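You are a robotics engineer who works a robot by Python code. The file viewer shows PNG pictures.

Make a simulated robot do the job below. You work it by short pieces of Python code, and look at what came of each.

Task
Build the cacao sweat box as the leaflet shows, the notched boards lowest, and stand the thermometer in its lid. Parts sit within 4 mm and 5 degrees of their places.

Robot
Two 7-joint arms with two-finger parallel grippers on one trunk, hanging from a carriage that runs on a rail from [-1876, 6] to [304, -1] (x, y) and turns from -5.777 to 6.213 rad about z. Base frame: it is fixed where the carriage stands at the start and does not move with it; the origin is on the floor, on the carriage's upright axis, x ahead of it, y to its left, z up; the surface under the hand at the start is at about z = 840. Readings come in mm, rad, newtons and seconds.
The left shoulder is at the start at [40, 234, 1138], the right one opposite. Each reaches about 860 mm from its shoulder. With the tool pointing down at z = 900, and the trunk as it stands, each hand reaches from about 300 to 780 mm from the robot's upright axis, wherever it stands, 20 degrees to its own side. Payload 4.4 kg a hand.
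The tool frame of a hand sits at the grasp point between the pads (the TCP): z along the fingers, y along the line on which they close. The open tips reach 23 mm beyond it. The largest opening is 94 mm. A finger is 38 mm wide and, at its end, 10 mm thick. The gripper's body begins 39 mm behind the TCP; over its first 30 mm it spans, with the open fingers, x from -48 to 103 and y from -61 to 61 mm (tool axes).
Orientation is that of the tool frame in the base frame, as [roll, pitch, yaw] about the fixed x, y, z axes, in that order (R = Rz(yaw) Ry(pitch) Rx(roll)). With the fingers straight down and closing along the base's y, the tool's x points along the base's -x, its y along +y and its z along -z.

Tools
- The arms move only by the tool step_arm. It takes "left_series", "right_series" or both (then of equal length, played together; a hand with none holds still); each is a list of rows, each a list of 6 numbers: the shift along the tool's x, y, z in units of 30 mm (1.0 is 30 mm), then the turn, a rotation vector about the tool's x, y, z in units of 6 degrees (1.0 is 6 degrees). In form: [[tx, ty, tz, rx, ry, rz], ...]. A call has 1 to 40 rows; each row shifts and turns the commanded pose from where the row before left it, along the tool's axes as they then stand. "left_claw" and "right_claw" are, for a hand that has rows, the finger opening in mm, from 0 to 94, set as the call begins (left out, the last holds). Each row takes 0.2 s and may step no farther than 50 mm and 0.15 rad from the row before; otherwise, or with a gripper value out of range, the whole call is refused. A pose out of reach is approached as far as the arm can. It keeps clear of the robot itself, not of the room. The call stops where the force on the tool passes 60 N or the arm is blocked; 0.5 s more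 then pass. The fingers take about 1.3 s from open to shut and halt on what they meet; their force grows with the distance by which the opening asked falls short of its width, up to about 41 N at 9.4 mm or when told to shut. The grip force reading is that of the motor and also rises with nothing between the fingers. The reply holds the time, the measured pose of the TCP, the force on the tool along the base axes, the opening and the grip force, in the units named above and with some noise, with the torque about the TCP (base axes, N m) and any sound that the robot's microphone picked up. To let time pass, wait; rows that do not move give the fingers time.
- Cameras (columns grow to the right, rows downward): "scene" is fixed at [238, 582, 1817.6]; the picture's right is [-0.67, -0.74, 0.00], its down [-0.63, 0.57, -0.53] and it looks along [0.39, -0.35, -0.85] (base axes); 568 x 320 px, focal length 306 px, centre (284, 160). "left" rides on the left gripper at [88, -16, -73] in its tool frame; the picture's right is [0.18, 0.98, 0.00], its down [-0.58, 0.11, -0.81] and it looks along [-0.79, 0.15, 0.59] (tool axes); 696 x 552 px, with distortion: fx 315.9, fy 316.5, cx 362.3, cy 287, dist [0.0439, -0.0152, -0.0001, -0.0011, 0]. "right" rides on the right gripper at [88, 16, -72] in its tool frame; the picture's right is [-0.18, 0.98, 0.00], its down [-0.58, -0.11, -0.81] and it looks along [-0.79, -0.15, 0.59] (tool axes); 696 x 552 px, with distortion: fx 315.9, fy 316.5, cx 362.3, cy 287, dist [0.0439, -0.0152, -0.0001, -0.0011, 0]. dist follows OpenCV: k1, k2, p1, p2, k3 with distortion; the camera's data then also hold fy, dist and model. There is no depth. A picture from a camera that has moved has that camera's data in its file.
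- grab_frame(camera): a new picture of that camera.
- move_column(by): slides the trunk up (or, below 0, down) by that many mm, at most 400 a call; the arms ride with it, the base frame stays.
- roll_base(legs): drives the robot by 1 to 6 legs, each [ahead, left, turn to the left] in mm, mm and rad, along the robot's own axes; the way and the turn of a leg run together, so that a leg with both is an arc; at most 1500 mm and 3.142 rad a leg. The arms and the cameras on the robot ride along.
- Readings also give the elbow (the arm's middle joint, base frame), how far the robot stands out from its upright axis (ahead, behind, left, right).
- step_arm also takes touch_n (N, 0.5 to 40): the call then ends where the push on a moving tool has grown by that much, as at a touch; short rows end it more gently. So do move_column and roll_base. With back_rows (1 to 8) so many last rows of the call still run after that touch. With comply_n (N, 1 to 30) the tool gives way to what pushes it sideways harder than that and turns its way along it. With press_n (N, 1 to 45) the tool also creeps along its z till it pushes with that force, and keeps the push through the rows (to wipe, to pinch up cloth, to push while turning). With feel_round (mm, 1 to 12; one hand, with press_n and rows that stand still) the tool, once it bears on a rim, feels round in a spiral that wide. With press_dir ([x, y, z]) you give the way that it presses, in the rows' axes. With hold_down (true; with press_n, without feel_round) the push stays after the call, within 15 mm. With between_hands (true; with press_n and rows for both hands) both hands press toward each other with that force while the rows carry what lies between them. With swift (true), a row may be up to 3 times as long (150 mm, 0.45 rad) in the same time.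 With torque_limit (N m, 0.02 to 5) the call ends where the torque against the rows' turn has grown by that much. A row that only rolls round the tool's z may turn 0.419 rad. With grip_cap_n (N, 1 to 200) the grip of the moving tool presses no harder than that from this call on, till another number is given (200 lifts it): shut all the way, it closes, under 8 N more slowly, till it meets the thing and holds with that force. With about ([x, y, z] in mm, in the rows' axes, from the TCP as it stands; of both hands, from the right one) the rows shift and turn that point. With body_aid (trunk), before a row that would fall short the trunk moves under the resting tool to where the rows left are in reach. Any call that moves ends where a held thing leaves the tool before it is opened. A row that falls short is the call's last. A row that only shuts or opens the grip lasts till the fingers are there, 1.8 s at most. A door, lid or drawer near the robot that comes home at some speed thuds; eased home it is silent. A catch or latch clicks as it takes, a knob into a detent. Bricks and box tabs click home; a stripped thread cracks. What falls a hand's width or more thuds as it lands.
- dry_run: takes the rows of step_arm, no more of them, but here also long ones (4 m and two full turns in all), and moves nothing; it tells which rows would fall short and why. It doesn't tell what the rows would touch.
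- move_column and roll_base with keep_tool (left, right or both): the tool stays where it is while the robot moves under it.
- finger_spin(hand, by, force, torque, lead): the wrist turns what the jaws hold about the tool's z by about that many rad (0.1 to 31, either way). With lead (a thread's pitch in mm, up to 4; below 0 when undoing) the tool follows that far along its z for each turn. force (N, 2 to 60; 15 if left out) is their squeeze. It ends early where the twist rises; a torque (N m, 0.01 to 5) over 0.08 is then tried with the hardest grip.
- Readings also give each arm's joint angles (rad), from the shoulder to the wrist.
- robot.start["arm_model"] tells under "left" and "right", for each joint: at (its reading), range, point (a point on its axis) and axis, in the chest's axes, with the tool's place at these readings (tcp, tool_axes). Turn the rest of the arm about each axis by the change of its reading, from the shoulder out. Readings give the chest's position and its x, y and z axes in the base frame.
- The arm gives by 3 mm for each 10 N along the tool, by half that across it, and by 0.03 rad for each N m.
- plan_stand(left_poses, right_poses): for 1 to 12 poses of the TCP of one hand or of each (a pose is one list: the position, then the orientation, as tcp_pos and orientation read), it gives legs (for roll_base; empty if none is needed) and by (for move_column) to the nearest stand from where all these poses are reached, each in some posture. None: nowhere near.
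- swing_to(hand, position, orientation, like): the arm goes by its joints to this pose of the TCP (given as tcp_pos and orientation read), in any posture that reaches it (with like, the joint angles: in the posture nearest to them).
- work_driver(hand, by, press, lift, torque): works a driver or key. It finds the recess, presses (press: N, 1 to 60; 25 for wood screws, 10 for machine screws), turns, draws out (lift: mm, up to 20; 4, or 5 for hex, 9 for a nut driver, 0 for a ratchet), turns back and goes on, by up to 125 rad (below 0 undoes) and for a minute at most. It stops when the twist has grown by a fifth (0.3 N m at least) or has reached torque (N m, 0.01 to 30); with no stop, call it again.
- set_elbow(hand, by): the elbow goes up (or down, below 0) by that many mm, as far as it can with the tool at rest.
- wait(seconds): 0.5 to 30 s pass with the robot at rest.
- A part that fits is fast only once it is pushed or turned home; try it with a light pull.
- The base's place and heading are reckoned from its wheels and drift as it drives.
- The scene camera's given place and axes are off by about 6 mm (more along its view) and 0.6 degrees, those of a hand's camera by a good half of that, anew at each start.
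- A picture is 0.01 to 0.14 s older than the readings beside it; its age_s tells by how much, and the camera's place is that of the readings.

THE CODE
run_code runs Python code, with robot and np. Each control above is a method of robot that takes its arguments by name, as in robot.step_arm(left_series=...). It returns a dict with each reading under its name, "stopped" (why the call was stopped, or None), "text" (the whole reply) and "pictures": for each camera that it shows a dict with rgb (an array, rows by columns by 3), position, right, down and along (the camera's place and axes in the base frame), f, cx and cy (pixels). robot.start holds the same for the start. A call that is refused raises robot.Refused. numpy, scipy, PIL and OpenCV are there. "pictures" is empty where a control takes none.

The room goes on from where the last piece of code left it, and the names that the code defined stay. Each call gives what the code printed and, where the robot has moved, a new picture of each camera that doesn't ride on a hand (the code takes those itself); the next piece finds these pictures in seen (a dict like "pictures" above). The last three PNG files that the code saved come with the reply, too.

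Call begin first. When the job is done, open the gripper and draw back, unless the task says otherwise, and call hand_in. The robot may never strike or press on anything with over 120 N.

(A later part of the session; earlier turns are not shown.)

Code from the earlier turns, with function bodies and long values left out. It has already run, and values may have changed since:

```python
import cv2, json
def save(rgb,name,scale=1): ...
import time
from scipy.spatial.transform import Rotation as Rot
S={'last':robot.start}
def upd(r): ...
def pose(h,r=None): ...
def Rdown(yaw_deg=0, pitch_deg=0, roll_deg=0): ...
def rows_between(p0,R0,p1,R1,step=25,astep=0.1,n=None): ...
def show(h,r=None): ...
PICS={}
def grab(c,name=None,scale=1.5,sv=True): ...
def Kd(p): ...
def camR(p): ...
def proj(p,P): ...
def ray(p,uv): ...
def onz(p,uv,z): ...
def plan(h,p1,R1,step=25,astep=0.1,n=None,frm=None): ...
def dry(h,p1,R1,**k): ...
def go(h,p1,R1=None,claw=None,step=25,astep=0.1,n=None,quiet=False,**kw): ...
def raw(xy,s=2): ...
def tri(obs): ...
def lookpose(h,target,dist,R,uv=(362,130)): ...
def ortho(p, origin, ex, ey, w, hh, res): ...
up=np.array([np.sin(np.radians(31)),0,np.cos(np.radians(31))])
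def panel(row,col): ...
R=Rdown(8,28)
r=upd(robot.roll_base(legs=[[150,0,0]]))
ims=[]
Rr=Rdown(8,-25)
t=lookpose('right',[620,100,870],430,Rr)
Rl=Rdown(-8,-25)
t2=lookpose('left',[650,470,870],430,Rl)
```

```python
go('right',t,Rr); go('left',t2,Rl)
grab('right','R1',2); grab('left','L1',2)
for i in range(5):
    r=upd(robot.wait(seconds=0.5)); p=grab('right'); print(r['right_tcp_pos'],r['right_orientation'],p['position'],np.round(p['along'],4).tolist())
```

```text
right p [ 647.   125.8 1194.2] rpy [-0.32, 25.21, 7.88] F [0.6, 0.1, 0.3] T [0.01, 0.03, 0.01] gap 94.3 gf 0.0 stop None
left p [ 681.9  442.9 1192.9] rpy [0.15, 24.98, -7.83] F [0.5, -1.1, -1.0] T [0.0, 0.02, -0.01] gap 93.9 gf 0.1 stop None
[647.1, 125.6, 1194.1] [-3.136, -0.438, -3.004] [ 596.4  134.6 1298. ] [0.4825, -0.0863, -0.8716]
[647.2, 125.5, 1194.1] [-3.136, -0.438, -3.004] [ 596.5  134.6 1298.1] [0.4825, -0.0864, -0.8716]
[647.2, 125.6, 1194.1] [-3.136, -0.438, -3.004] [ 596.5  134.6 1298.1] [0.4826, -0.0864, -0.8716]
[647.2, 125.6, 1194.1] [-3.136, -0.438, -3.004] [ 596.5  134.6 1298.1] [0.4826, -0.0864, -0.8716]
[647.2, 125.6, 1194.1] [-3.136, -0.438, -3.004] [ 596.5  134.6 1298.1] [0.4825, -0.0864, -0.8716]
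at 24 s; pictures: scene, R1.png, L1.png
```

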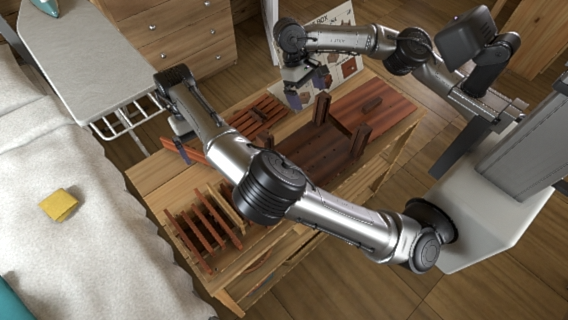

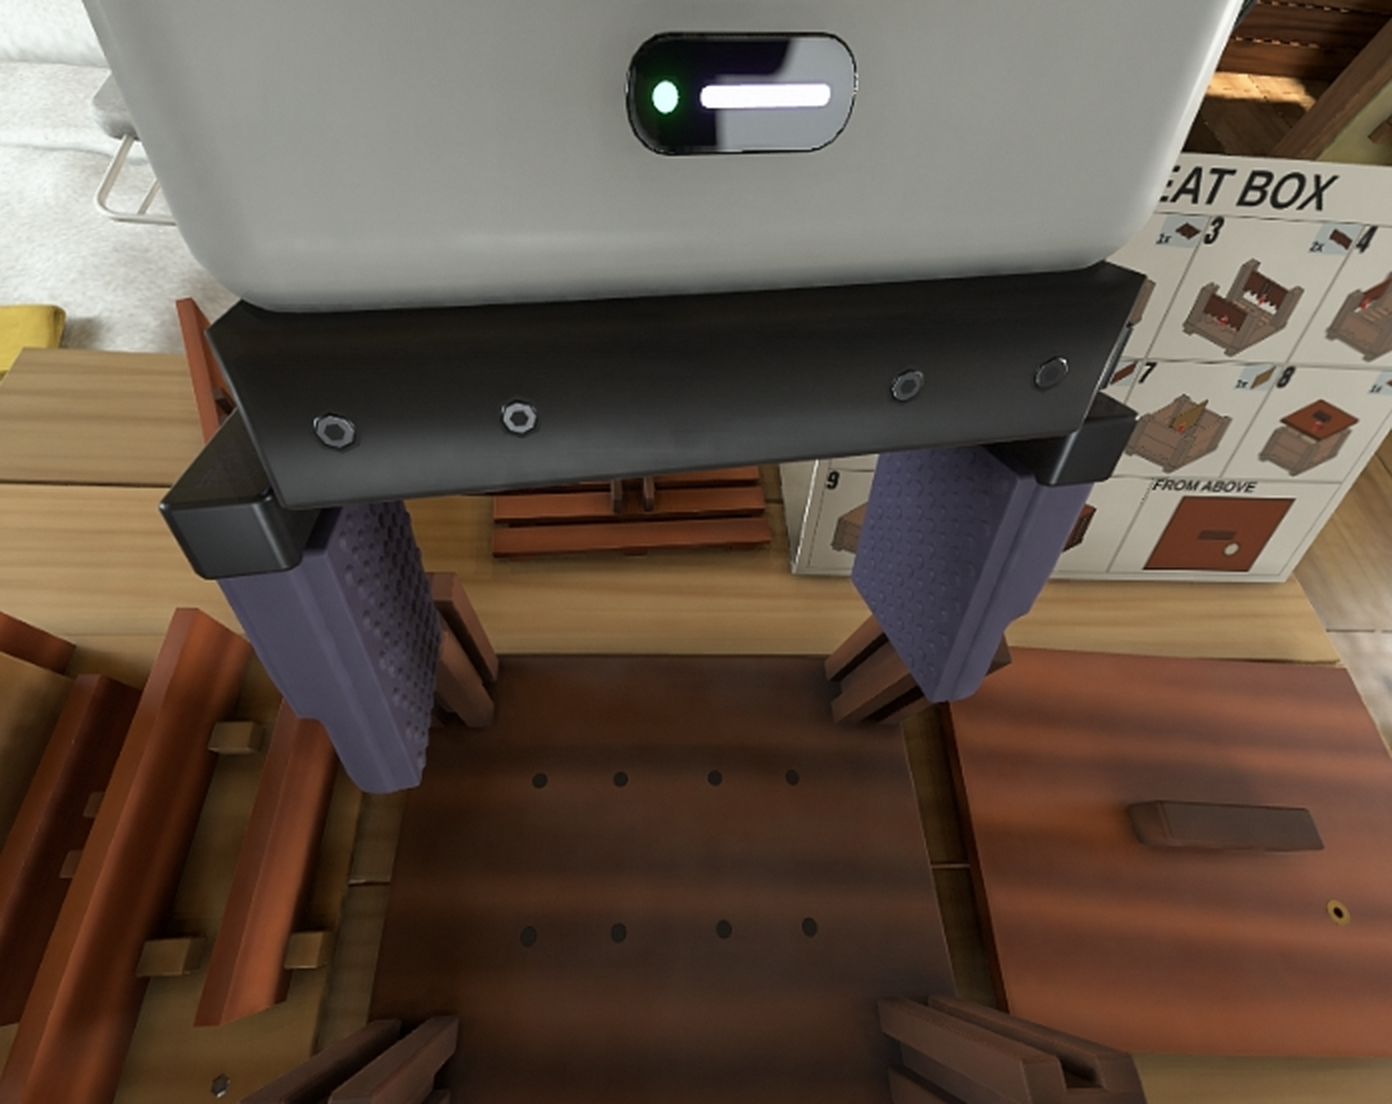

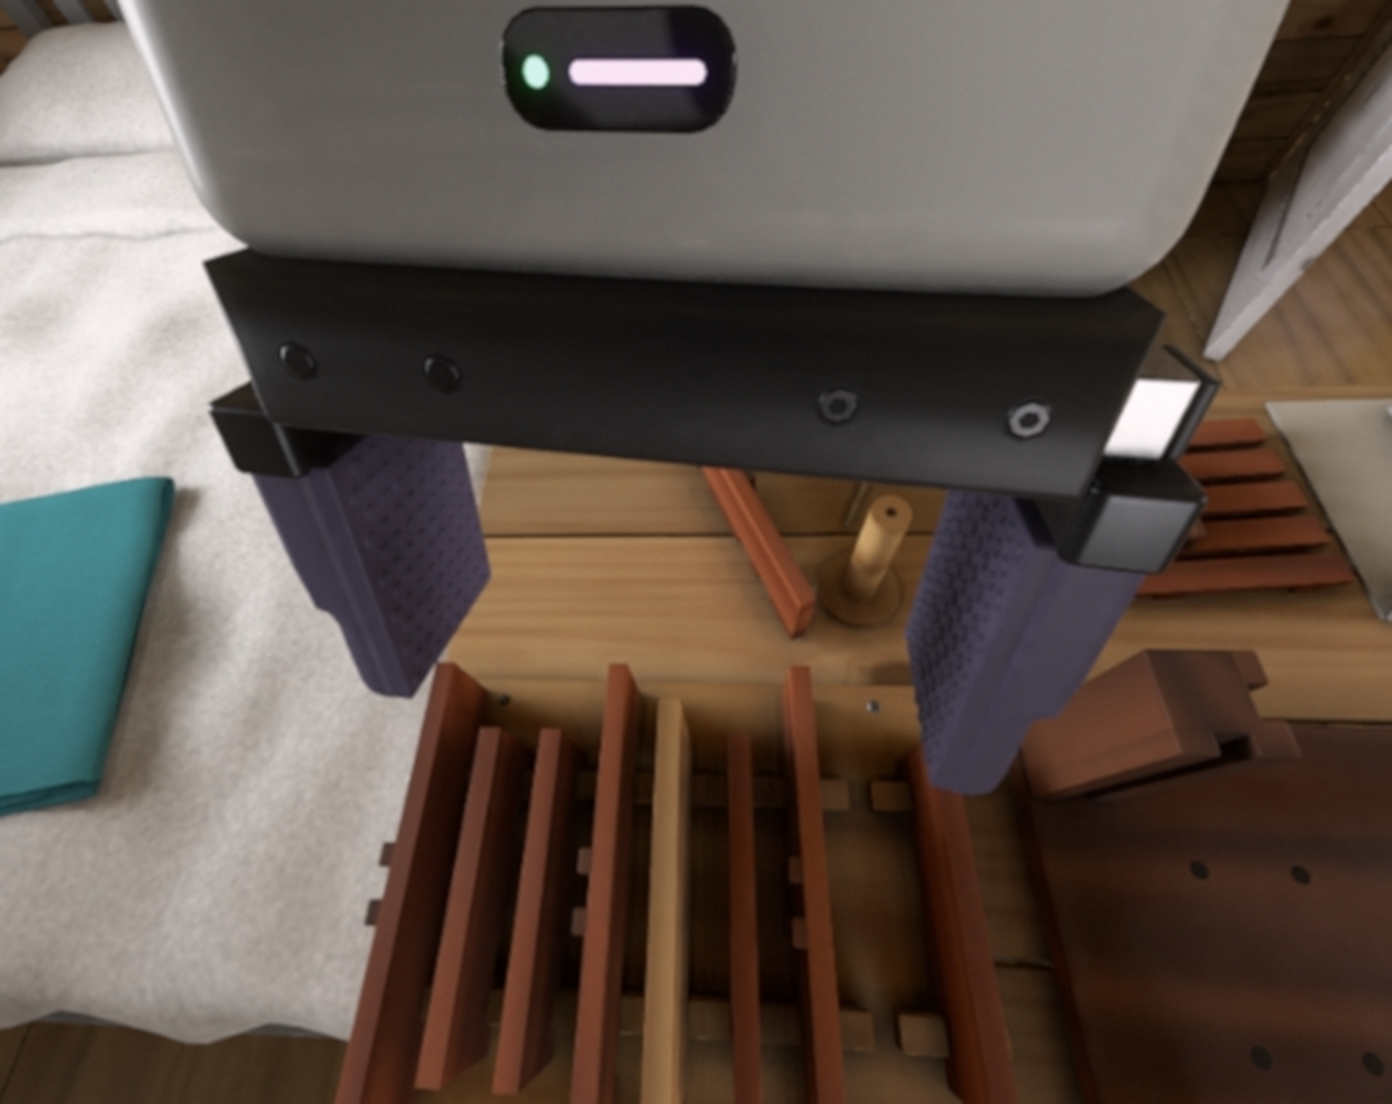

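```python
Rl=Rdown(-8,-8)
t2=lookpose('left',[930,400,850],370,Rl); print(t2); dry('left',t2,Rl)
Rr=Rdown(8,-8)
t=lookpose('right',[920,120,850],370,Rr); print(t); dry('right',t,Rr)
```

```text
[ 886.   390.9 1112.6]
left hand would fall short: row 5, 6, 7, 8, 9, 10 (row 5: joint 1, 2, 6 at its end (1 is at the shoulder); short by 10.0 mm and 0.017 rad; no clear posture reaches the last pose from here; with body_aid the robot looks for a place from which the rows are in reach)
[ 873.6  128.7 1115.3]
right hand would fall short: row 3, 4, 5, 6, 7, 8, 9, 10 (row 3: joint 2, 6 at its end (1 is at the shoulder); short by 21.0 mm and 0.017 rad; no clear posture reaches the last pose from here; with body_aid the robot looks for a place from which the rows are in reach)
at 24 s; pictures: scene
```

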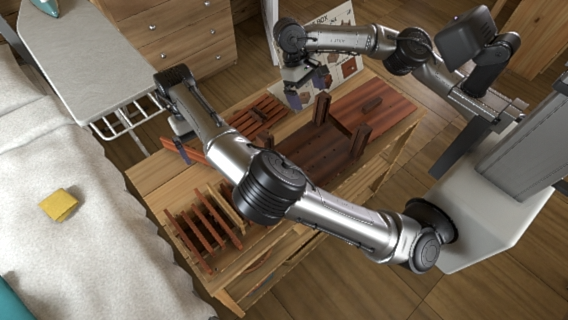

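```python
def gray(p): return cv2.cvtColor(np.ascontiguousarray(p['rgb']).astype(np.uint8),cv2.COLOR_RGB2GRAY).astype(np.float32)
def blob(p,uv,rad=7):
    g=cv2.GaussianBlur(gray(p),(0,0),0.6)
    u,v=np.array(uv,float)
    for it in range(4):
        iu,iv=int(round(u)),int(round(v))
        if iu-rad<0 or iv-rad<0 or iu+rad>=g.shape[1] or iv+rad>=g.shape[0]: return np.array([np.nan,np.nan])
        w=g[iv-rad:iv+rad+1,iu-rad:iu+rad+1]
        bg=np.median(np.r_[w[0],w[-1],w[:,0],w[:,-1]]); d=np.clip(bg-w-0.3*(bg-w.min()),0,None)
        yy,xx=np.mgrid[-rad:rad+1,-rad:rad+1]
        u=iu+(d*xx).sum()/d.sum(); v=iv+(d*yy).sum()/d.sum()
    return np.array([u,v])
h0=raw([(1338,912)])[0]
for i in range(6):
    d=[[0.5,0,0,0,0,0],[0,0.5,0,0,0,0],[0,0,-0.5,0,0,0],[-0.5,0,0,0,0,0],[0,-0.5,0,0,0,0],[0,0,0,0,0,0]][i]
    upd(robot.step_arm(right_series=[d]))
    r=upd(robot.step_arm(right_series=[[-x for x in d]]))
    r=upd(robot.wait(seconds=0.5))
    p=grab('right')
    uv=blob(p,h0,5)
    print(r['right_tcp_pos'],r['right_orientation'],np.round(uv,2).tolist(),onz(p,uv,865))
```

```text
[648.4, 124.3, 1196.7] [-3.135, -0.441, -3.004] [26.87, 94.21] [[ 575.1 -318.3  865. ]]
[650.2, 126.2, 1195.8] [-3.135, -0.439, -3.004] [25.32, 93.74] [[ 574.4 -317.3  865. ]]
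[649.2, 124.2, 1195.6] [-3.137, -0.438, -3.004] [26.42, 93.28] [[ 573.4 -317.3  865. ]]
[647.3, 125.0, 1194.6] [-3.137, -0.438, -3.004] [25.3, 94.51] [[ 574.1 -319.3  865. ]]
[647.4, 125.4, 1195.1] [-3.137, -0.438, -3.004] [25.49, 94.91] [[ 574.  -319.7  865. ]]
[647.7, 126.6, 1195.7] [-3.137, -0.438, -3.004] [25.37, 95.02] [[ 574.1 -319.5  865. ]]
at 34 s; pictures: scene
```

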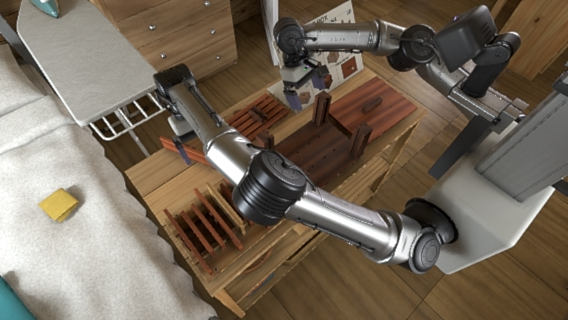

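```python
CMD={}
def sync(h): CMD[h]=pose(h)
def plan(h,p1,R1,step=25,astep=0.1,n=None,frm=None):
    p0,R0=frm if frm is not None else CMD[h]
    return rows_between(p0,R0,np.array(p1,float),R1,step,astep,n)
def go(h,p1,R1=None,claw=None,step=25,astep=0.1,n=None,quiet=False,**kw):
    if R1 is None: R1=CMD[h][1]
    rows=plan(h,p1,R1,step,astep,n)
    while rows:
        a={h+'_series':rows[:40]}; rows=rows[40:]
        if claw is not None: a[h+'_claw']=claw
        a.update(kw)
        r=upd(robot.step_arm(**a))
        if r['stopped']: break
    p,R=pose(h)
    if r['stopped'] or np.linalg.norm(p-p1)>8 or np.linalg.norm(Rot.from_matrix(R.T@R1).as_rotvec())>0.04:
        sync(h); print('** not at goal:',r['stopped'],[l for l in r['text'].split('\n') if ':' not in l or 'short' in l])
    else: CMD[h]=(np.array(p1,float),R1)
    if not quiet: show(h)
    return r
def column(by,**k):
    r=upd(robot.move_column(by=by,**k)); sync('left'); sync('right'); print(r['stopped'],r['chest position'],r['robot x, y, heading']); return r
def roll(legs,**k):
    r=upd(robot.roll_base(legs=legs,**k)); sync('left'); sync('right'); print(r['stopped'],r['chest position'],r['robot x, y, heading']); return r
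column(120,keep_tool='both'); show('left'); show('right')
dry('left',t2,Rl); dry('right',t,Rr)
```

```text
None [150.8, -1.2, 1259.6] [150.8, -3.0, -0.003]
left p [ 681.5  443.  1192.2] rpy [0.15, 24.98, -7.83] F [-0.3, -0.4, 0.0] T [0.05, -0.02, 0.0] gap 93.9 gf 0.0 stop None
right p [ 647.1  125.6 1193.7] rpy [-0.26, 25.21, 7.88] F [0.8, -0.5, -0.8] T [-0.02, 0.0, -0.01] gap 94.3 gf 0.0 stop None
left hand would fall short: row 5, 6, 7, 8, 9, 10 (row 5: joint 1, 2 at its end (1 is at the shoulder); short by 13.0 mm and 0.017 rad; no clear posture reaches the last pose from here; with body_aid the robot looks for a place from which the rows are in reach)
right hand would fall short: row 5, 6, 7, 8, 9, 10 (row 5: joint 2 at its end (1 is at the shoulder); short by 26.0 mm and 0.035 rad; no clear posture reaches the last pose from here; with body_aid the robot looks for a place from which the rows are in reach)
at 36 s; pictures: scene
```

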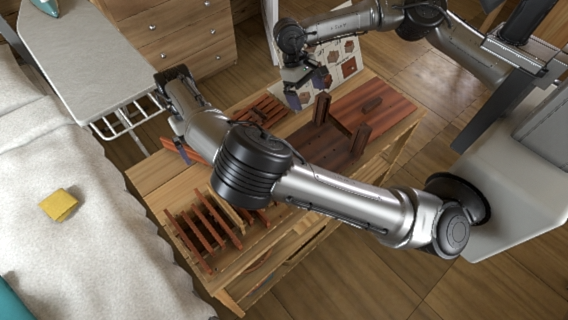

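```python
from scipy.optimize import least_squares
AM=robot.start['arm_model']
def fk(h,q,full=False):
    m=AM[h]; R=np.eye(3); t=np.zeros(3); pts=[]
    for i in range(7):
        a=np.array(m['axis'][i]); a=a/np.linalg.norm(a); pt=np.array(m['point'][i])
        pts.append(R@pt+t)
        Ri=Rot.from_rotvec(a*(q[i]-m['at'][i])).as_matrix()
        t=t+R@(pt-Ri@pt); R=R@Ri
    p=R@np.array(m['tcp'])+t; Rt=R@np.array(m['tool_axes']).T
    return (p,Rt,pts) if full else (p,Rt)
def chest():
    r=S['last']; return np.array(r['chest position']),np.array(r['chest axes']).T
for h in ['left','right']:
    p,R=fk(h,S['last'][h+'_joint angles']); c,C=chest(); print(C@p+c,pose(h)[0],S['last'][h+'_joint angles'])
def ik(h,p,R,c,q0=None,yaw=0,tries=6):
    rg=np.array(AM[h]['range']); C=Rot.from_euler('z',yaw).as_matrix()
    pl=C.T@(np.array(p)-np.array(c)); Rl_=C.T@R
    best=None; rs=np.random.RandomState(0)
    for k in range(tries):
        q=np.array(q0 if q0 is not None else S['last'][h+'_joint angles'],float)
        if k: q=q+rs.randn(7)*0.5
        q=np.clip(q,rg[:,0]+0.06,rg[:,1]-0.06)
        def f(x):
            a,B=fk(h,x); return np.r_[a-pl,200*Rot.from_matrix(B.T@Rl_).as_rotvec(),0.3*(x-q)]
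        s=least_squares(f,q,bounds=(rg[:,0]+0.05,rg[:,1]-0.05),max_nfev=60)
        e=np.linalg.norm(s.fun[:6])
        if best is None or e<best[0]: best=(e,s.x)
        if e<0.5: break
    return best
tests={'rack far':([650,610,900],0),'rack far hi':([650,610,1080],0),'rack near':([650,300,900],0),'near wall':([520,100,940],-90),'near wall hi':([520,100,1080],-90),'far wall':([720,100,940],90),'far wall hi':([720,100,1080],90),'right wall':([620,-20,940],0),'right wall hi':([620,-20,1080],0),'loose':([930,430,890],20),'loose hi':([930,430,1000],20),'grate':([915,115,880],0),'grate hi':([900,115,1060],0)}
for cx in [150,230,300]:
  for cz in [1140,1260]:
    print(cx,cz,{k:round(ik('left',v[0],Rdown(v[1]),[cx,0,cz],tries=3)[0]) for k,v in tests.items()})
```

```text
[ 682.   443.1 1193.4] [ 681.5  443.  1192.2] [-0.881, 2.438, 0.499, 1.281, 2.274, -1.679, 0.035]
[ 646.5  125.5 1194.6] [ 647.1  125.6 1193.7] [1.913, -0.188, -1.925, 0.983, -0.707, 1.7, -2.208]
150 1140 {'rack far': 0, 'rack far hi': 0, 'rack near': 0, 'near wall': 38, 'near wall hi': 5, 'far wall': 94, 'far wall hi': 64, 'right wall': 144, 'right wall hi': 114, 'loose': 140, 'loose hi': 106, 'grate': 217, 'grate hi': 159}
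150 1260 {'rack far': 41, 'rack far hi': 0, 'rack near': 52, 'near wall': 99, 'near wall hi': 31, 'far wall': 149, 'far wall hi': 87, 'right wall': 197, 'right wall hi': 138, 'loose': 201, 'loose hi': 144, 'grate': 276, 'grate hi': 186}
230 1140 {'rack far': 0, 'rack far hi': 0, 'rack near': 0, 'near wall': 44, 'near wall hi': 5, 'far wall': 63, 'far wall hi': 32, 'right wall': 131, 'right wall hi': 100, 'loose': 79, 'loose hi': 43, 'grate': 168, 'grate hi': 110}
230 1260 {'rack far': 0, 'rack far hi': 0, 'rack near': 27, 'near wall': 100, 'near wall hi': 37, 'far wall': 121, 'far wall hi': 56, 'right wall': 185, 'right wall hi': 124, 'loose': 146, 'loose hi': 84, 'grate': 231, 'grate hi': 137}
300 1140 {'rack far': 0, 'rack far hi': 0, 'rack near': 0, 'near wall': 87, 'near wall hi': 49, 'far wall': 46, 'far wall hi': 13, 'right wall': 128, 'right wall hi': 97, 'loose': 29, 'loose hi': 0, 'grate': 131, 'grate hi': 71}
300 1260 {'rack far': 0, 'rack far hi': 0, 'rack near': 16, 'near wall': 124, 'near wall hi': 83, 'far wall': 105, 'far wall hi': 38, 'right wall': 182, 'right wall hi': 122, 'loose': 102, 'loose hi': 34, 'grate': 197, 'grate hi': 99}
at 36 s; pictures: none, as the robot has not moved
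```

```python
def ikall(h,p,R,c,n=30,yaw=0):
    rg=np.array(AM[h]['range']); rs=np.random.RandomState(1); out=[]
    for k in range(n):
        q0=rg[:,0]+rs.rand(7)*(rg[:,1]-rg[:,0])
        e,q=ik(h,p,R,c,q0=q0,yaw=yaw,tries=1)
        if e<1:
            el=fk(h,q,True)[2][3]
            out.append((np.round(q,2).tolist(),np.round(el).tolist(),round(float(np.min(np.minimum(q-rg[:,0],rg[:,1]-q))),2)))
    return sorted(out)
t0=time.time()
for o in ikall('left',[620,100,950],Rdown(0),[200,0,1140],n=24): print(o)
print(time.time()-t0)
```

```text
([1.09, 0.52, -1.09, 2.1, 1.31, -1.96, 1.43], [347.0, 397.0, -143.0], 0.05)
([1.47, 0.61, -1.53, 2.1, 1.48, -1.59, 1.49], [364.0, 422.0, -33.0], 0.41)
([1.73, 0.58, -1.84, 2.1, 1.59, -1.34, 1.5], [367.0, 414.0, 45.0], 0.41)
([1.79, 0.56, -1.92, 2.1, -1.52, 1.28, -1.64], [366.0, 409.0, 63.0], 0.41)
([1.85, 0.54, -1.99, 2.1, 1.65, -1.22, 1.5], [366.0, 404.0, 81.0], 0.41)
([1.86, 0.54, -2.0, 2.1, -1.49, 1.21, -1.65], [366.0, 403.0, 83.0], 0.41)
([1.93, 0.51, -2.08, 2.1, -1.45, 1.13, -1.66], [364.0, 393.0, 106.0], 0.41)
([2.26, 0.24, -2.5, 2.1, -1.15, 0.7, -1.81], [341.0, 306.0, 213.0], 0.07)
([2.27, 0.23, -2.52, 2.1, 2.01, -0.68, 1.32], [339.0, 300.0, 218.0], 0.05)
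1.8921642303466797
at 36 s; pictures: none, as the robot has not moved
```

```python
qL=[1.7,0.6,-1.8,2.1,1.55,-1.4,1.5]
for cx in [150,230,300]:
  for cz in [1140,1260]:
    res={k:ik('left',v[0],Rdown(v[1]),[cx,0,cz],q0=qL,tries=1) for k,v in tests.items()}
    print(cx,cz,{k:(round(e),round(q[6],2),round(q[3],1)) for k,(e,q) in res.items()})
```

```text
150 1140 {'rack far': (0, np.float64(0.01), np.float64(1.3)), 'rack far hi': (0, np.float64(0.01), np.float64(1.3)), 'rack near': (0, np.float64(0.89), np.float64(1.9)), 'near wall': (0, np.float64(0.08), np.float64(2.3)), 'near wall hi': (0, np.float64(0.05), np.float64(2.2)), 'far wall': (0, np.float64(2.65), np.float64(1.5)), 'far wall hi': (0, np.float64(2.6), np.float64(1.5)), 'right wall': (0, np.float64(1.48), np.float64(1.7)), 'right wall hi': (0, np.float64(1.44), np.float64(1.7)), 'loose': (53, np.float64(0.19), np.float64(0.2)), 'loose hi': (49, np.float64(0.18), np.float64(0.2)), 'grate': (30, np.float64(0.26), np.float64(0.2)), 'grate hi': (17, np.float64(0.26), np.float64(0.2))}
150 1260 {'rack far': (0, np.float64(-0.05), np.float64(1.1)), 'rack far hi': (0, np.float64(0.02), np.float64(1.3)), 'rack near': (0, np.float64(0.9), np.float64(1.7)), 'near wall': (0, np.float64(0.13), np.float64(2.2)), 'near wall hi': (0, np.float64(0.08), np.float64(2.3)), 'far wall': (0, np.float64(2.63), np.float64(1.4)), 'far wall hi': (0, np.float64(2.64), np.float64(1.5)), 'right wall': (0, np.float64(1.47), np.float64(1.6)), 'right wall hi': (0, np.float64(1.48), np.float64(1.7)), 'loose': (72, np.float64(0.2), np.float64(0.2)), 'loose hi': (54, np.float64(0.19), np.float64(0.2)), 'grate': (51, np.float64(0.27), np.float64(0.2)), 'grate hi': (14, np.float64(0.26), np.float64(0.2))}
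230 1140 {'rack far': (0, np.float64(0.08), np.float64(1.6)), 'rack far hi': (0, np.float64(0.08), np.float64(1.6)), 'rack near': (0, np.float64(1.04), np.float64(2.1)), 'near wall': (7, np.float64(0.34), np.float64(2.5)), 'near wall hi': (0, np.float64(0.29), np.float64(2.4)), 'far wall': (0, np.float64(2.84), np.float64(1.9)), 'far wall hi': (0, np.float64(2.79), np.float64(1.8)), 'right wall': (0, np.float64(1.73), np.float64(2.0)), 'right wall hi': (0, np.float64(1.67), np.float64(2.0)), 'loose': (0, np.float64(0.33), np.float64(0.5)), 'loose hi': (0, np.float64(0.37), np.float64(0.6)), 'grate': (0, np.float64(0.65), np.float64(0.9)), 'grate hi': (0, np.float64(0.71), np.float64(1.0))}
230 1260 {'rack far': (0, np.float64(0.06), np.float64(1.4)), 'rack far hi': (0, np.float64(0.08), np.float64(1.6)), 'rack near': (0, np.float64(1.08), np.float64(2.0)), 'near wall': (0, np.float64(0.4), np.float64(2.4)), 'near wall hi': (9, np.float64(0.31), np.float64(2.5)), 'far wall': (0, np.float64(2.86), np.float64(1.8)), 'far wall hi': (0, np.float64(2.84), np.float64(1.9)), 'right wall': (0, np.float64(1.72), np.float64(1.9)), 'right wall hi': (0, np.float64(1.72), np.float64(2.0)), 'loose': (13, np.float64(0.16), np.float64(0.2)), 'loose hi': (0, np.float64(0.31), np.float64(0.5)), 'grate': (0, np.float64(0.49), np.float64(0.5)), 'grate hi': (0, np.float64(0.73), np.float64(1.0))}
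300 1140 {'rack far': (0, np.float64(0.1), np.float64(1.8)), 'rack far hi': (0, np.float64(0.1), np.float64(1.8)), 'rack near': (0, np.float64(1.16), np.float64(2.4)), 'near wall': (53, np.float64(0.01), np.float64(2.5)), 'near wall hi': (39, np.float64(0.13), np.float64(2.5)), 'far wall': (0, np.float64(2.95), np.float64(2.1)), 'far wall hi': (0, np.float64(2.91), np.float64(2.1)), 'right wall': (0, np.float64(1.96), np.float64(2.2)), 'right wall hi': (0, np.float64(1.87), np.float64(2.1)), 'loose': (0, np.float64(0.63), np.float64(1.1)), 'loose hi': (0, np.float64(0.64), np.float64(1.2)), 'grate': (0, np.float64(0.92), np.float64(1.3)), 'grate hi': (0, np.float64(0.95), np.float64(1.4))}
300 1260 {'rack far': (0, np.float64(0.11), np.float64(1.6)), 'rack far hi': (0, np.float64(0.1), np.float64(1.8)), 'rack near': (0, np.float64(1.22), np.float64(2.2)), 'near wall': (17, np.float64(0.62), np.float64(2.5)), 'near wall hi': (54, np.float64(0.28), np.float64(2.5)), 'far wall': (0, np.float64(2.95), np.float64(2.0)), 'far wall hi': (0, np.float64(2.95), np.float64(2.1)), 'right wall': (0, np.float64(1.93), np.float64(2.1)), 'right wall hi': (0, np.float64(1.95), np.float64(2.2)), 'loose': (0, np.float64(0.55), np.float64(0.9)), 'loose hi': (0, np.float64(0.63), np.float64(1.1)), 'grate': (0, np.float64(0.85), np.float64(1.1)), 'grate hi': (0, np.float64(0.97), np.float64(1.4))}
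at 36 s; pictures: none, as the robot has not moved
```

```python
def eul(R): return Rot.from_matrix(R).as_euler('xyz').tolist()
def swing(h,p,R,like=None):
    a=dict(hand=h,position=[float(x) for x in p],orientation=eul(R))
    if like is not None: a['like']=[float(x) for x in like]
    r=upd(robot.swing_to(**a)); CMD[h]=(np.array(p,float),R); show(h); print(r[h+'_joint angles'],r[h+'_elbow'])
    if r['stopped']: sync(h)
    return r
go('right',[620,-80,1200],Rdown(8,0))
go('left',[600,520,1220],Rdown(0,0))
e,q=ik('left',[600,500,1220],Rdown(0),[150,0,1260],q0=qL,tries=1); print(e,np.round(q,2).tolist(),S['last']['left_joint angles'])
q0=np.array(S['last']['left_joint angles'])
for s in np.linspace(0,1,9):
    p,R_,pts=fk('left',q0+s*(q-q0),True); print(p+[150,0,1260],pts[3]+[150,0,1260])
```

```text
right p [ 623.1  -81.5 1200.6] rpy [0.32, -0.06, 8.06] F [0.1, -0.3, 0.3] T [-0.04, -0.01, 0.0] gap 94.3 gf 0.1 stop None
left p [ 599.7  521.9 1218.8] rpy [-0.21, 0.0, -0.03] F [-0.5, 0.6, -0.5] T [0.03, 0.03, 0.0] gap 93.9 gf 0.1 stop None
0.0007150663519056135 [1.93, 1.35, -1.66, 1.73, 1.69, -1.82, 0.4] [-0.363, 2.005, 0.332, 1.677, 1.97, -1.47, 0.236]
[ 599.6  521.5 1222.6] [ 276.9  569.8 1405.5]
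[ 560.7  567.5 1225.5] [ 231.1  585.1 1388.8]
[ 531.7  593.2 1212.2] [ 200.4  596.8 1359.1]
[ 518.5  599.7 1191. ] [ 187.9  604.7 1324. ]
[ 522.1  590.1 1171.6] [ 193.5  608.9 1291.5]
[ 538.5  569.6 1162.1] [ 213.7  609.3 1269. ]
[ 561.2  543.8 1166.7] [ 242.8  606.5 1261.4]
[ 583.6  518.8 1186.5] [ 273.4  600.7 1271.3]
[ 600.  500. 1220.] [ 297.8  592.4 1297.9]
at 40 s; pictures: scene
```

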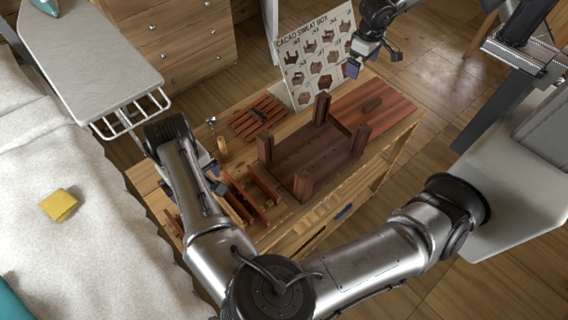

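```python
swing('left',[600,500,1220],Rdown(0),like=q)
roll([[130,0,0]]); show('left'); show('right')
dry('left',t2,Rl); dry('right',t,Rr)
```

```text
left p [ 600.4  500.1 1220.4] rpy [0.15, 0.17, 0.21] F [0.3, -0.2, 0.0] T [0.03, -0.03, 0.0] gap 93.9 gf 0.0 stop None
[1.789, 1.347, -1.492, 1.73, 1.667, -1.852, 0.4] [297.8, 591.5, 1290.2]
None [282.5, -1.1, 1262.1] [283.2, -1.6, 0.003]
left p [ 732.   499.9 1220.8] rpy [0.15, 0.11, 0.21] F [-0.2, -0.2, 0.3] T [0.01, 0.01, 0.03] gap 93.9 gf 0.0 stop None
right p [ 753.6  -80.2 1200.1] rpy [0.21, 0.06, 8.06] F [-0.3, 0.0, 0.3] T [0.01, -0.01, 0.0] gap 94.3 gf 0.1 stop None
every row is in reach
every row is in reach
at 47 s; pictures: scene
```

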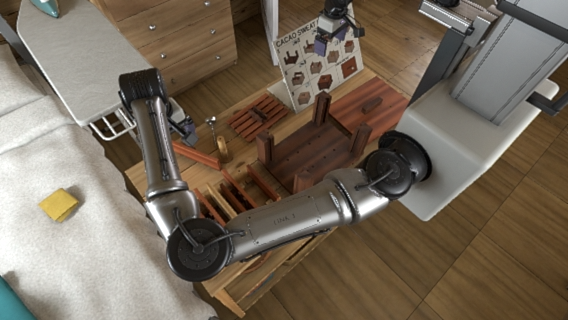

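```python
go('right',t,Rr); go('left',t2,Rl)
grab('right','R2',2); grab('left','L2',2)
```

```text
right p [ 872.9  130.1 1116.5] rpy [0.15, 8.14, 8.11] F [-0.1, -0.5, -1.0] T [0.0, -0.01, 0.03] gap 94.3 gf 0.1 stop None
left p [ 886.4  389.2 1116.1] rpy [0.09, 7.79, -7.94] F [-0.3, 0.0, -0.2] T [0.02, -0.03, 0.02] gap 93.9 gf 0.0 stop None
at 52 s; pictures: scene, R2.png, L2.png
```

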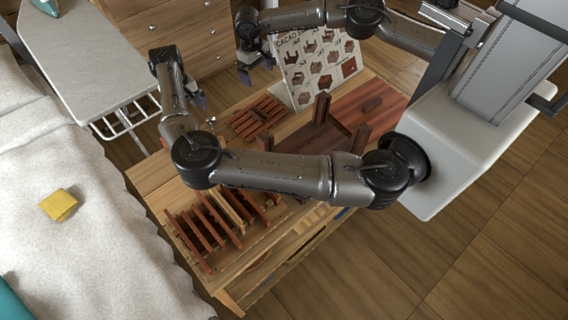

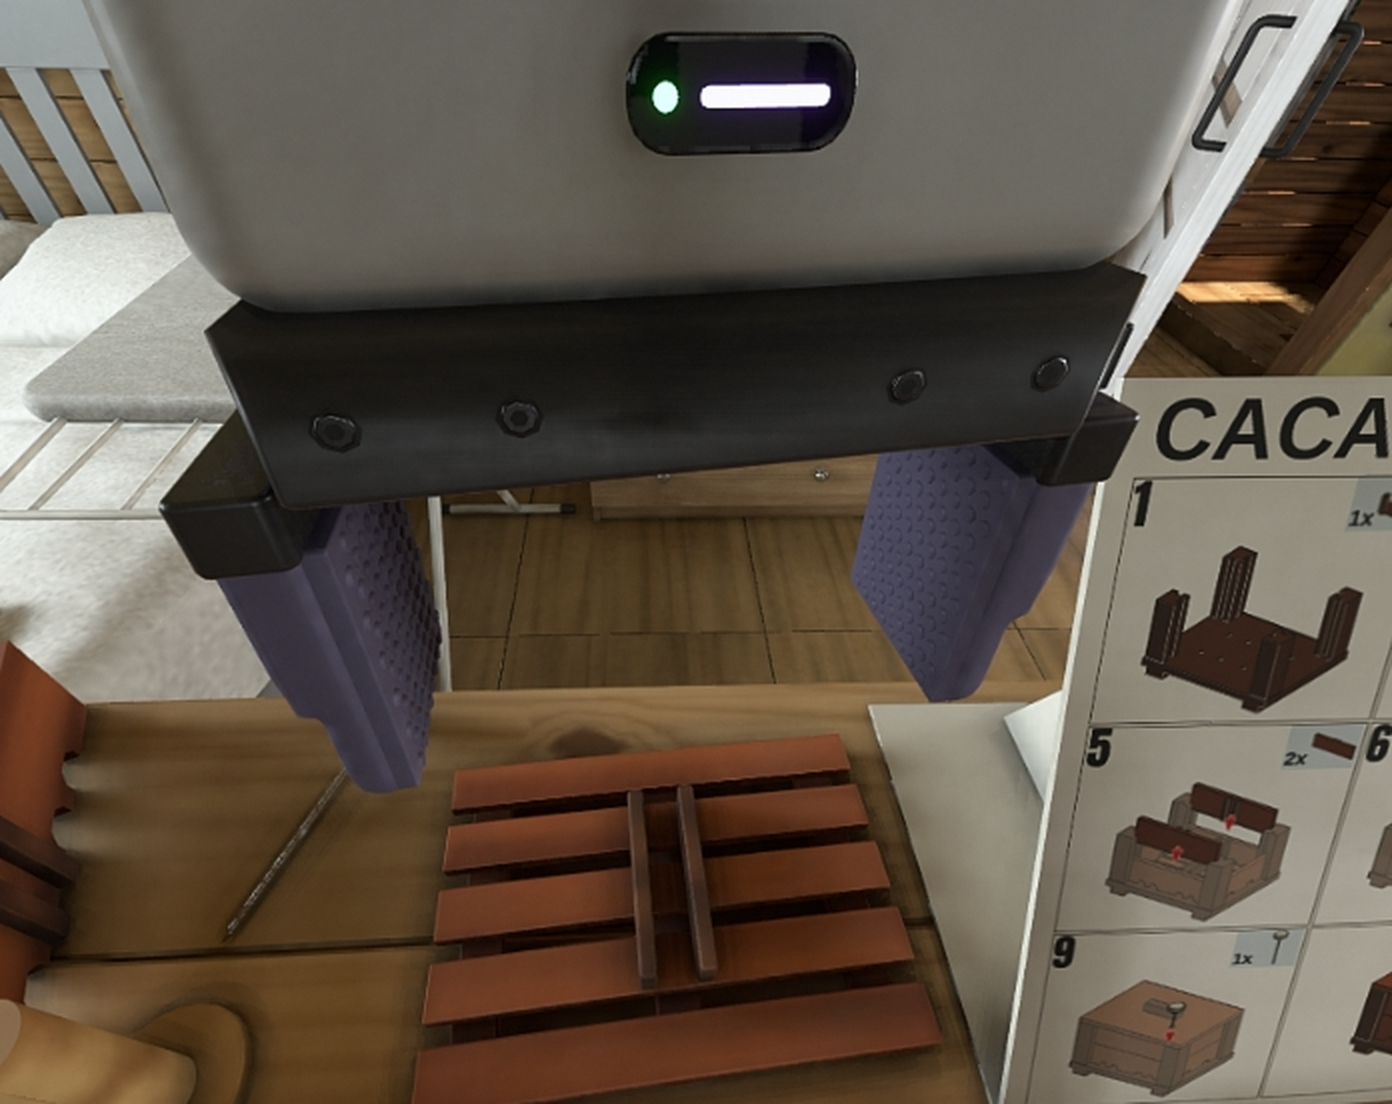

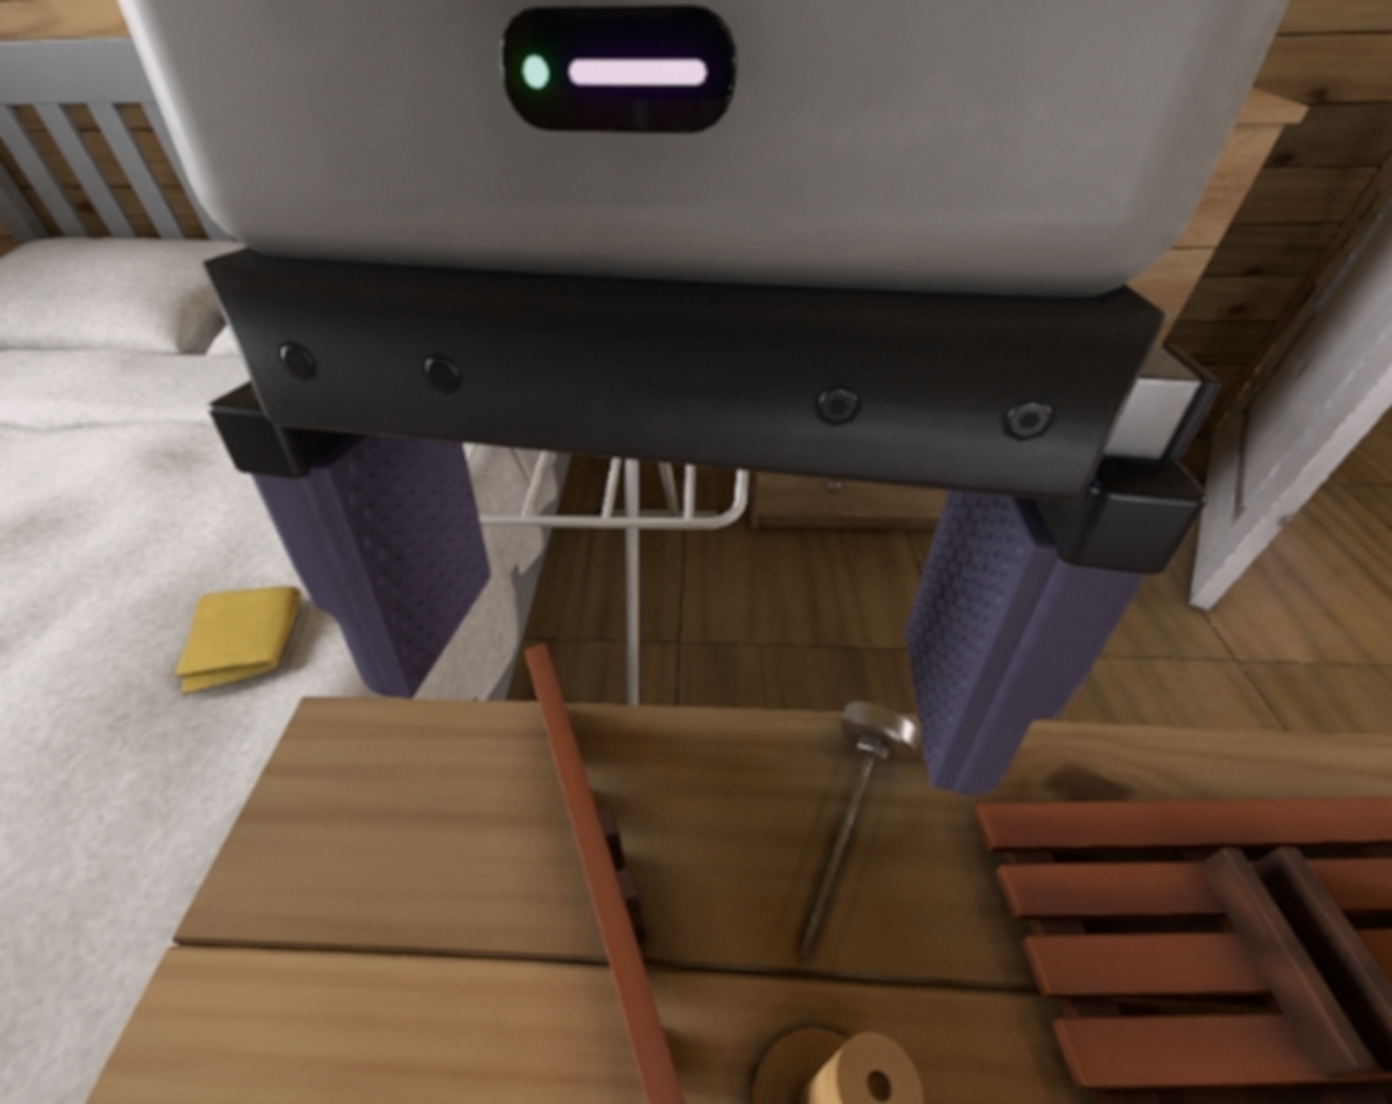

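```python
go('right',[800,100,1200],Rdown(8,0),quiet=True); go('right',[720,-200,1220],Rdown(8,0)); go('left',[800,400,1200],Rdown(0,0))
roll([[-140,0,0]])
p=PICS['R1']
holes_px=[(540,780),(620,779),(714,777),(792,776),(528,936),(618,932),(724,929),(809,927)]
H0=onz(p,[blob(p,raw(x)[0],6) for x in holes_px],868); print(H0)
c=H0.mean(0)
views=[]
for yaw,pit,rol,dist,uv in [(0,-25,0,380,(362,110)),(0,0,0,330,(362,100)),(0,20,0,340,(362,100)),(-45,-15,0,330,(362,100)),(-90,-20,0,360,(362,100)),(-90,10,0,330,(362,100)),(45,-15,0,330,(362,100)),(85,-15,0,360,(362,100)),(85,5,0,330,(362,100)),(0,-15,20,330,(300,90)),(0,-15,-20,330,(420,90))]:
    R=Rdown(yaw,pit,rol); tt=lookpose('left',c,dist,R,uv)
    e,q=ik('left',tt,R,[142,0,1260],q0=qL,tries=1)
    print(yaw,pit,rol,tt,round(e,1),np.round(q,2).tolist())
    views.append((tt,R))
```

```text
right p [ 716.6 -199.5 1221.6] rpy [0.26, 0.17, 8.0] F [0.2, 0.5, -0.6] T [0.0, -0.03, -0.02] gap 94.3 gf 0.0 stop None
left p [ 800.3  400.1 1200.2] rpy [-0.21, 0.0, 0.03] F [-0.1, -0.1, -0.5] T [0.02, 0.0, 0.02] gap 93.9 gf 0.0 stop None
None [144.4, 0.1, 1262.4] [143.8, -1.3, 0.0]
[[653.9 177.4 868. ]
 [653.1 126.5 868. ]
 [653.3  65.8 868. ]
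 [652.6  15.7 868. ]
 [572.3 177.1 868. ]
 [572.1 126.8 868. ]
 [571.9  66.3 868. ]
 [571.7  16.1 868. ]]
0 -25 0 [ 667.1   83.6 1141.9] 0.0 [1.65, 0.38, -1.62, 1.41, 2.03, -1.79, 1.06]
0 0 0 [ 573.7   88.7 1096.9] 0.0 [1.72, 0.56, -1.75, 2.05, 1.64, -1.42, 1.48]
0 20 0 [ 491.    88.  1077.1] 0.9 [1.7, 0.53, -1.82, 2.46, 1.18, -1.5, 1.97]
-45 -15 0 [ 622.4   75.6 1099.2] 0.0 [1.67, 0.4, -1.72, 1.72, 1.78, -1.68, 0.52]
-90 -20 0 [ 602.7   56.2 1126.3] 0.0 [1.77, 0.31, -1.75, 1.82, 1.69, -1.76, -0.09]
-90 10 0 [ 604.8  174.5 1086.7] 0.0 [1.64, 0.84, -1.7, 2.03, 1.65, -1.32, -0.39]
45 -15 0 [ 633.4  106.3 1099.2] 0.0 [1.67, 0.6, -1.72, 1.78, 1.88, -1.37, 1.91]
85 -15 0 [ 624.   113.2 1128.8] 0.0 [1.79, 0.68, -1.78, 1.92, 1.82, -1.21, 2.67]
85 5 0 [ 615.2   37.3 1092.7] 0.0 [1.92, 0.29, -2.02, 1.82, 1.81, -1.25, 2.88]
0 -15 20 [ 633.2   62.9 1100.5] 0.0 [1.71, 0.27, -1.8, 1.57, 1.84, -1.8, 1.23]
0 -15 -20 [ 652.6  121.7 1099.3] 0.0 [1.55, 0.66, -1.58, 1.69, 1.95, -1.39, 1.03]
at 59 s; pictures: scene
```

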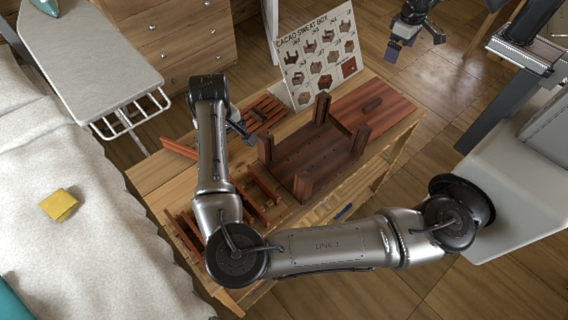

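```python
go('right',[560,-300,1220],Rdown(0,0),quiet=True)
order=[0,9,10,1,2,5,4,3,6,7,8]
CAL={'left':[],'right':[]}
for i in order:
    tt,R=views[i]; go('left',tt,R,quiet=True); r=upd(robot.wait(seconds=0.5))
    p=grab('left','CL%d'%i,sv=False); p['tool']=pose('left'); CAL['left'].append(p)
def sheet(ps,name,marks=None,cols=3,sc=1.0):
    ims=[]
    for k,p in enumerate(ps):
        im=np.ascontiguousarray(p['rgb']).astype(np.uint8).copy()
        if marks is not None:
            for u,v in marks[k]:
                if np.isfinite(u): cv2.circle(im,(int(round(u)),int(round(v))),7,(0,255,0),1)
        ims.append(im[:310][::-1,::-1])
    while len(ims)%cols: ims.append(np.zeros_like(ims[0]))
    save(np.vstack([np.hstack(ims[i:i+cols]) for i in range(0,len(ims),cols)]),name,sc)
sheet(CAL['left'],'a.png',[proj(p,H0) for p in CAL['left']])
```

```text
at 90 s; pictures: scene
```

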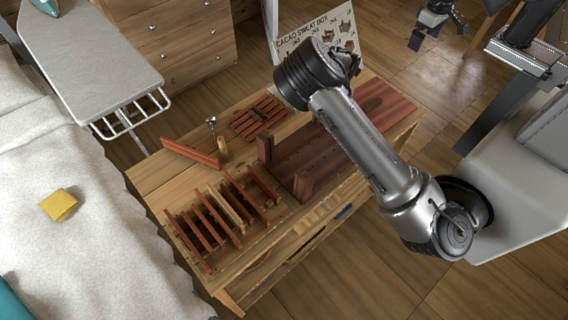

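View /workdir/runs/start0/a.png

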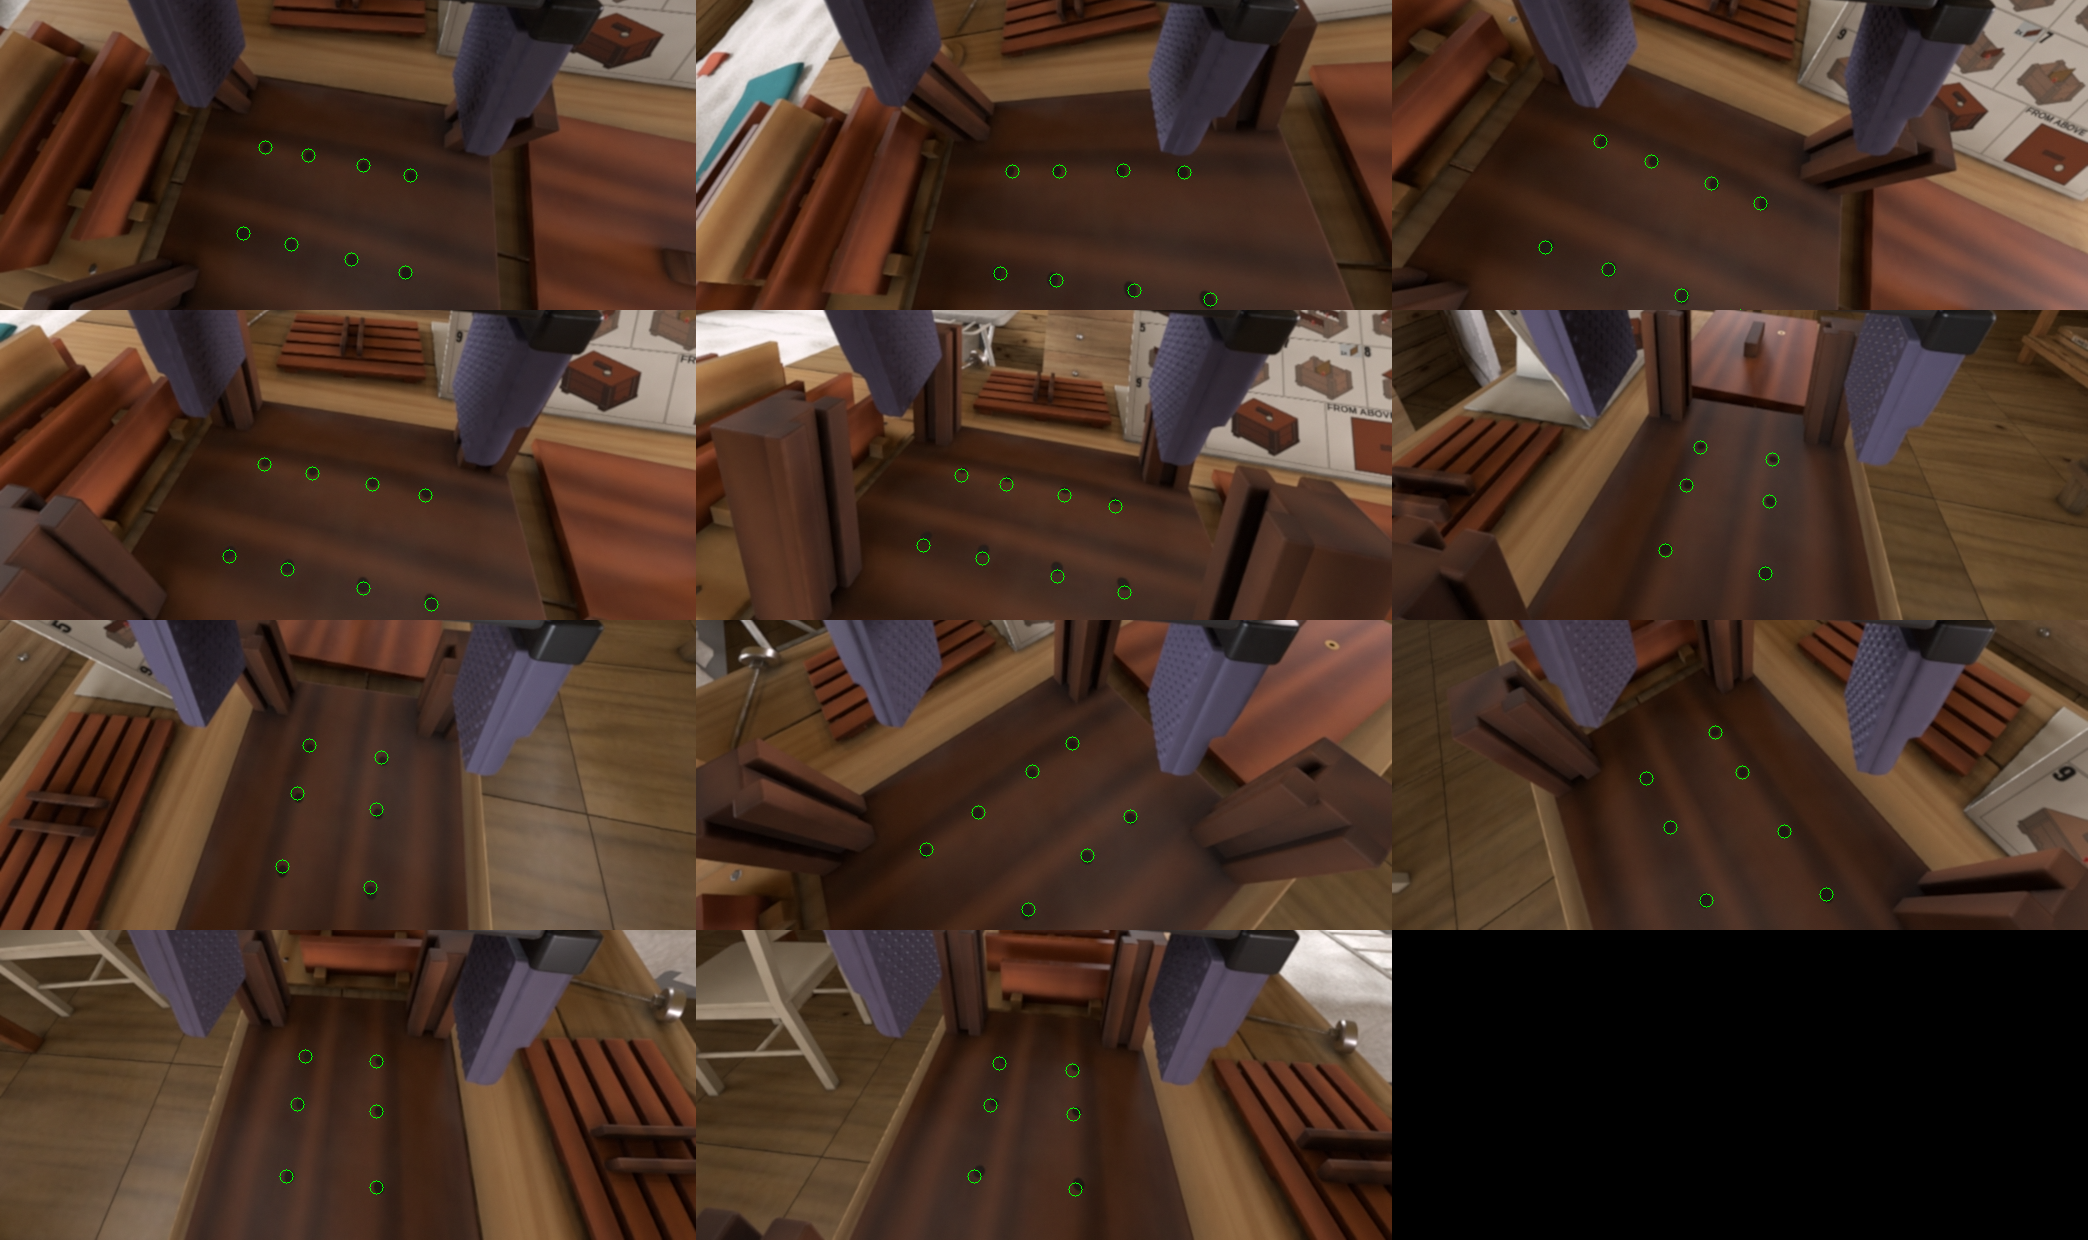

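```python
NN=[0]
def nm(s='v'):
    NN[0]+=1; return '%s_%03d.png'%(s,NN[0])
go('left',[600,250,1200],Rdown(40,0),quiet=True); go('left',[560,500,1200],Rdown(0,0))
viewsR=[]
for yaw,pit,rol,dist,uv in [(0,-25,0,380,(362,110)),(0,-15,20,330,(300,90)),(0,-15,-20,330,(420,100)),(0,0,0,330,(362,100)),(10,18,0,350,(362,100)),(45,-15,0,330,(362,100)),(60,5,0,330,(362,100)),(-45,-15,0,330,(362,100)),(-90,-20,0,360,(362,100)),(-90,10,0,330,(362,100)),(-130,-10,0,340,(362,100))]:
    R=Rdown(yaw,pit,rol); tt=lookpose('right',c,dist,R,uv)
    e,q=ik('right',tt,R,[142,0,1260],tries=1)
    print(yaw,pit,rol,tt,round(e,1),np.round(q,2).tolist())
    viewsR.append((tt,R))
go('right',[600,-50,1200],Rdown(0,0),quiet=True)
for i,(tt,R) in enumerate(viewsR):
    d=robot.dry_run(right_series=plan('right',tt,R))
    if 'every row' not in d['text']: print(i,d['text']); continue
    go('right',tt,R,quiet=True); r=upd(robot.wait(seconds=0.5))
    p=grab('right','CR%d'%i,sv=False); p['tool']=pose('right'); CAL['right'].append(p)
sheet(CAL['right'],nm(),[proj(p,H0) for p in CAL['right']])
```

```text
left p [ 558.2  499.5 1203.1] rpy [-0.26, -0.06, 0.32] F [0.3, 0.1, -0.1] T [-0.03, 0.03, 0.02] gap 93.9 gf 0.0 stop None
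0 -25 0 [ 665.6  109.3 1145.2] 0.0 [1.75, -0.13, -1.82, 0.95, -0.89, 1.68, -2.1]
0 -15 20 [ 651.4   73.6 1102.4] 0.0 [1.74, 0.18, -1.85, 1.44, -0.98, 1.13, -2.01]
0 -15 -20 [ 623.9  133.7 1101.7] 0.0 [1.78, -0.29, -1.96, 1.03, -1.04, 1.72, -1.97]
0 0 0 [ 570.9  104.2 1099.3] 0.0 [1.88, 0.0, -1.9, 1.68, -1.28, 1.23, -1.57]
10 18 0 [ 488.7   83.9 1090.2] 0.0 [1.92, 0.0, -1.89, 2.11, -1.73, 1.23, -1.18]
45 -15 0 [ 621.   115.8 1102.2] 0.0 [1.79, -0.13, -1.89, 1.26, -1.11, 1.54, -2.63]
60 5 0 [ 575.1   46.9 1094.8] 0.0 [1.86, 0.19, -1.9, 1.86, -1.41, 1.16, -2.58]
-45 -15 0 [ 631.9   88.1 1102.2] 0.0 [1.86, 0.07, -1.97, 1.47, -0.98, 1.13, -1.17]
-90 -20 0 [ 622.5   58.  1129.5] 0.0 [2.09, 0.16, -2.17, 1.74, -0.93, 0.72, -0.38]
-90 10 0 [ 620.3  177.7 1088.5] 0.0 [1.86, -0.32, -2.01, 1.15, -1.12, 1.39, -0.23]
-130 -10 0 [ 621.    93.4 1112.7] 0.0 [2.27, -0.17, -2.39, 1.66, -0.73, 0.65, 0.31]
at 125 s; pictures: scene
```

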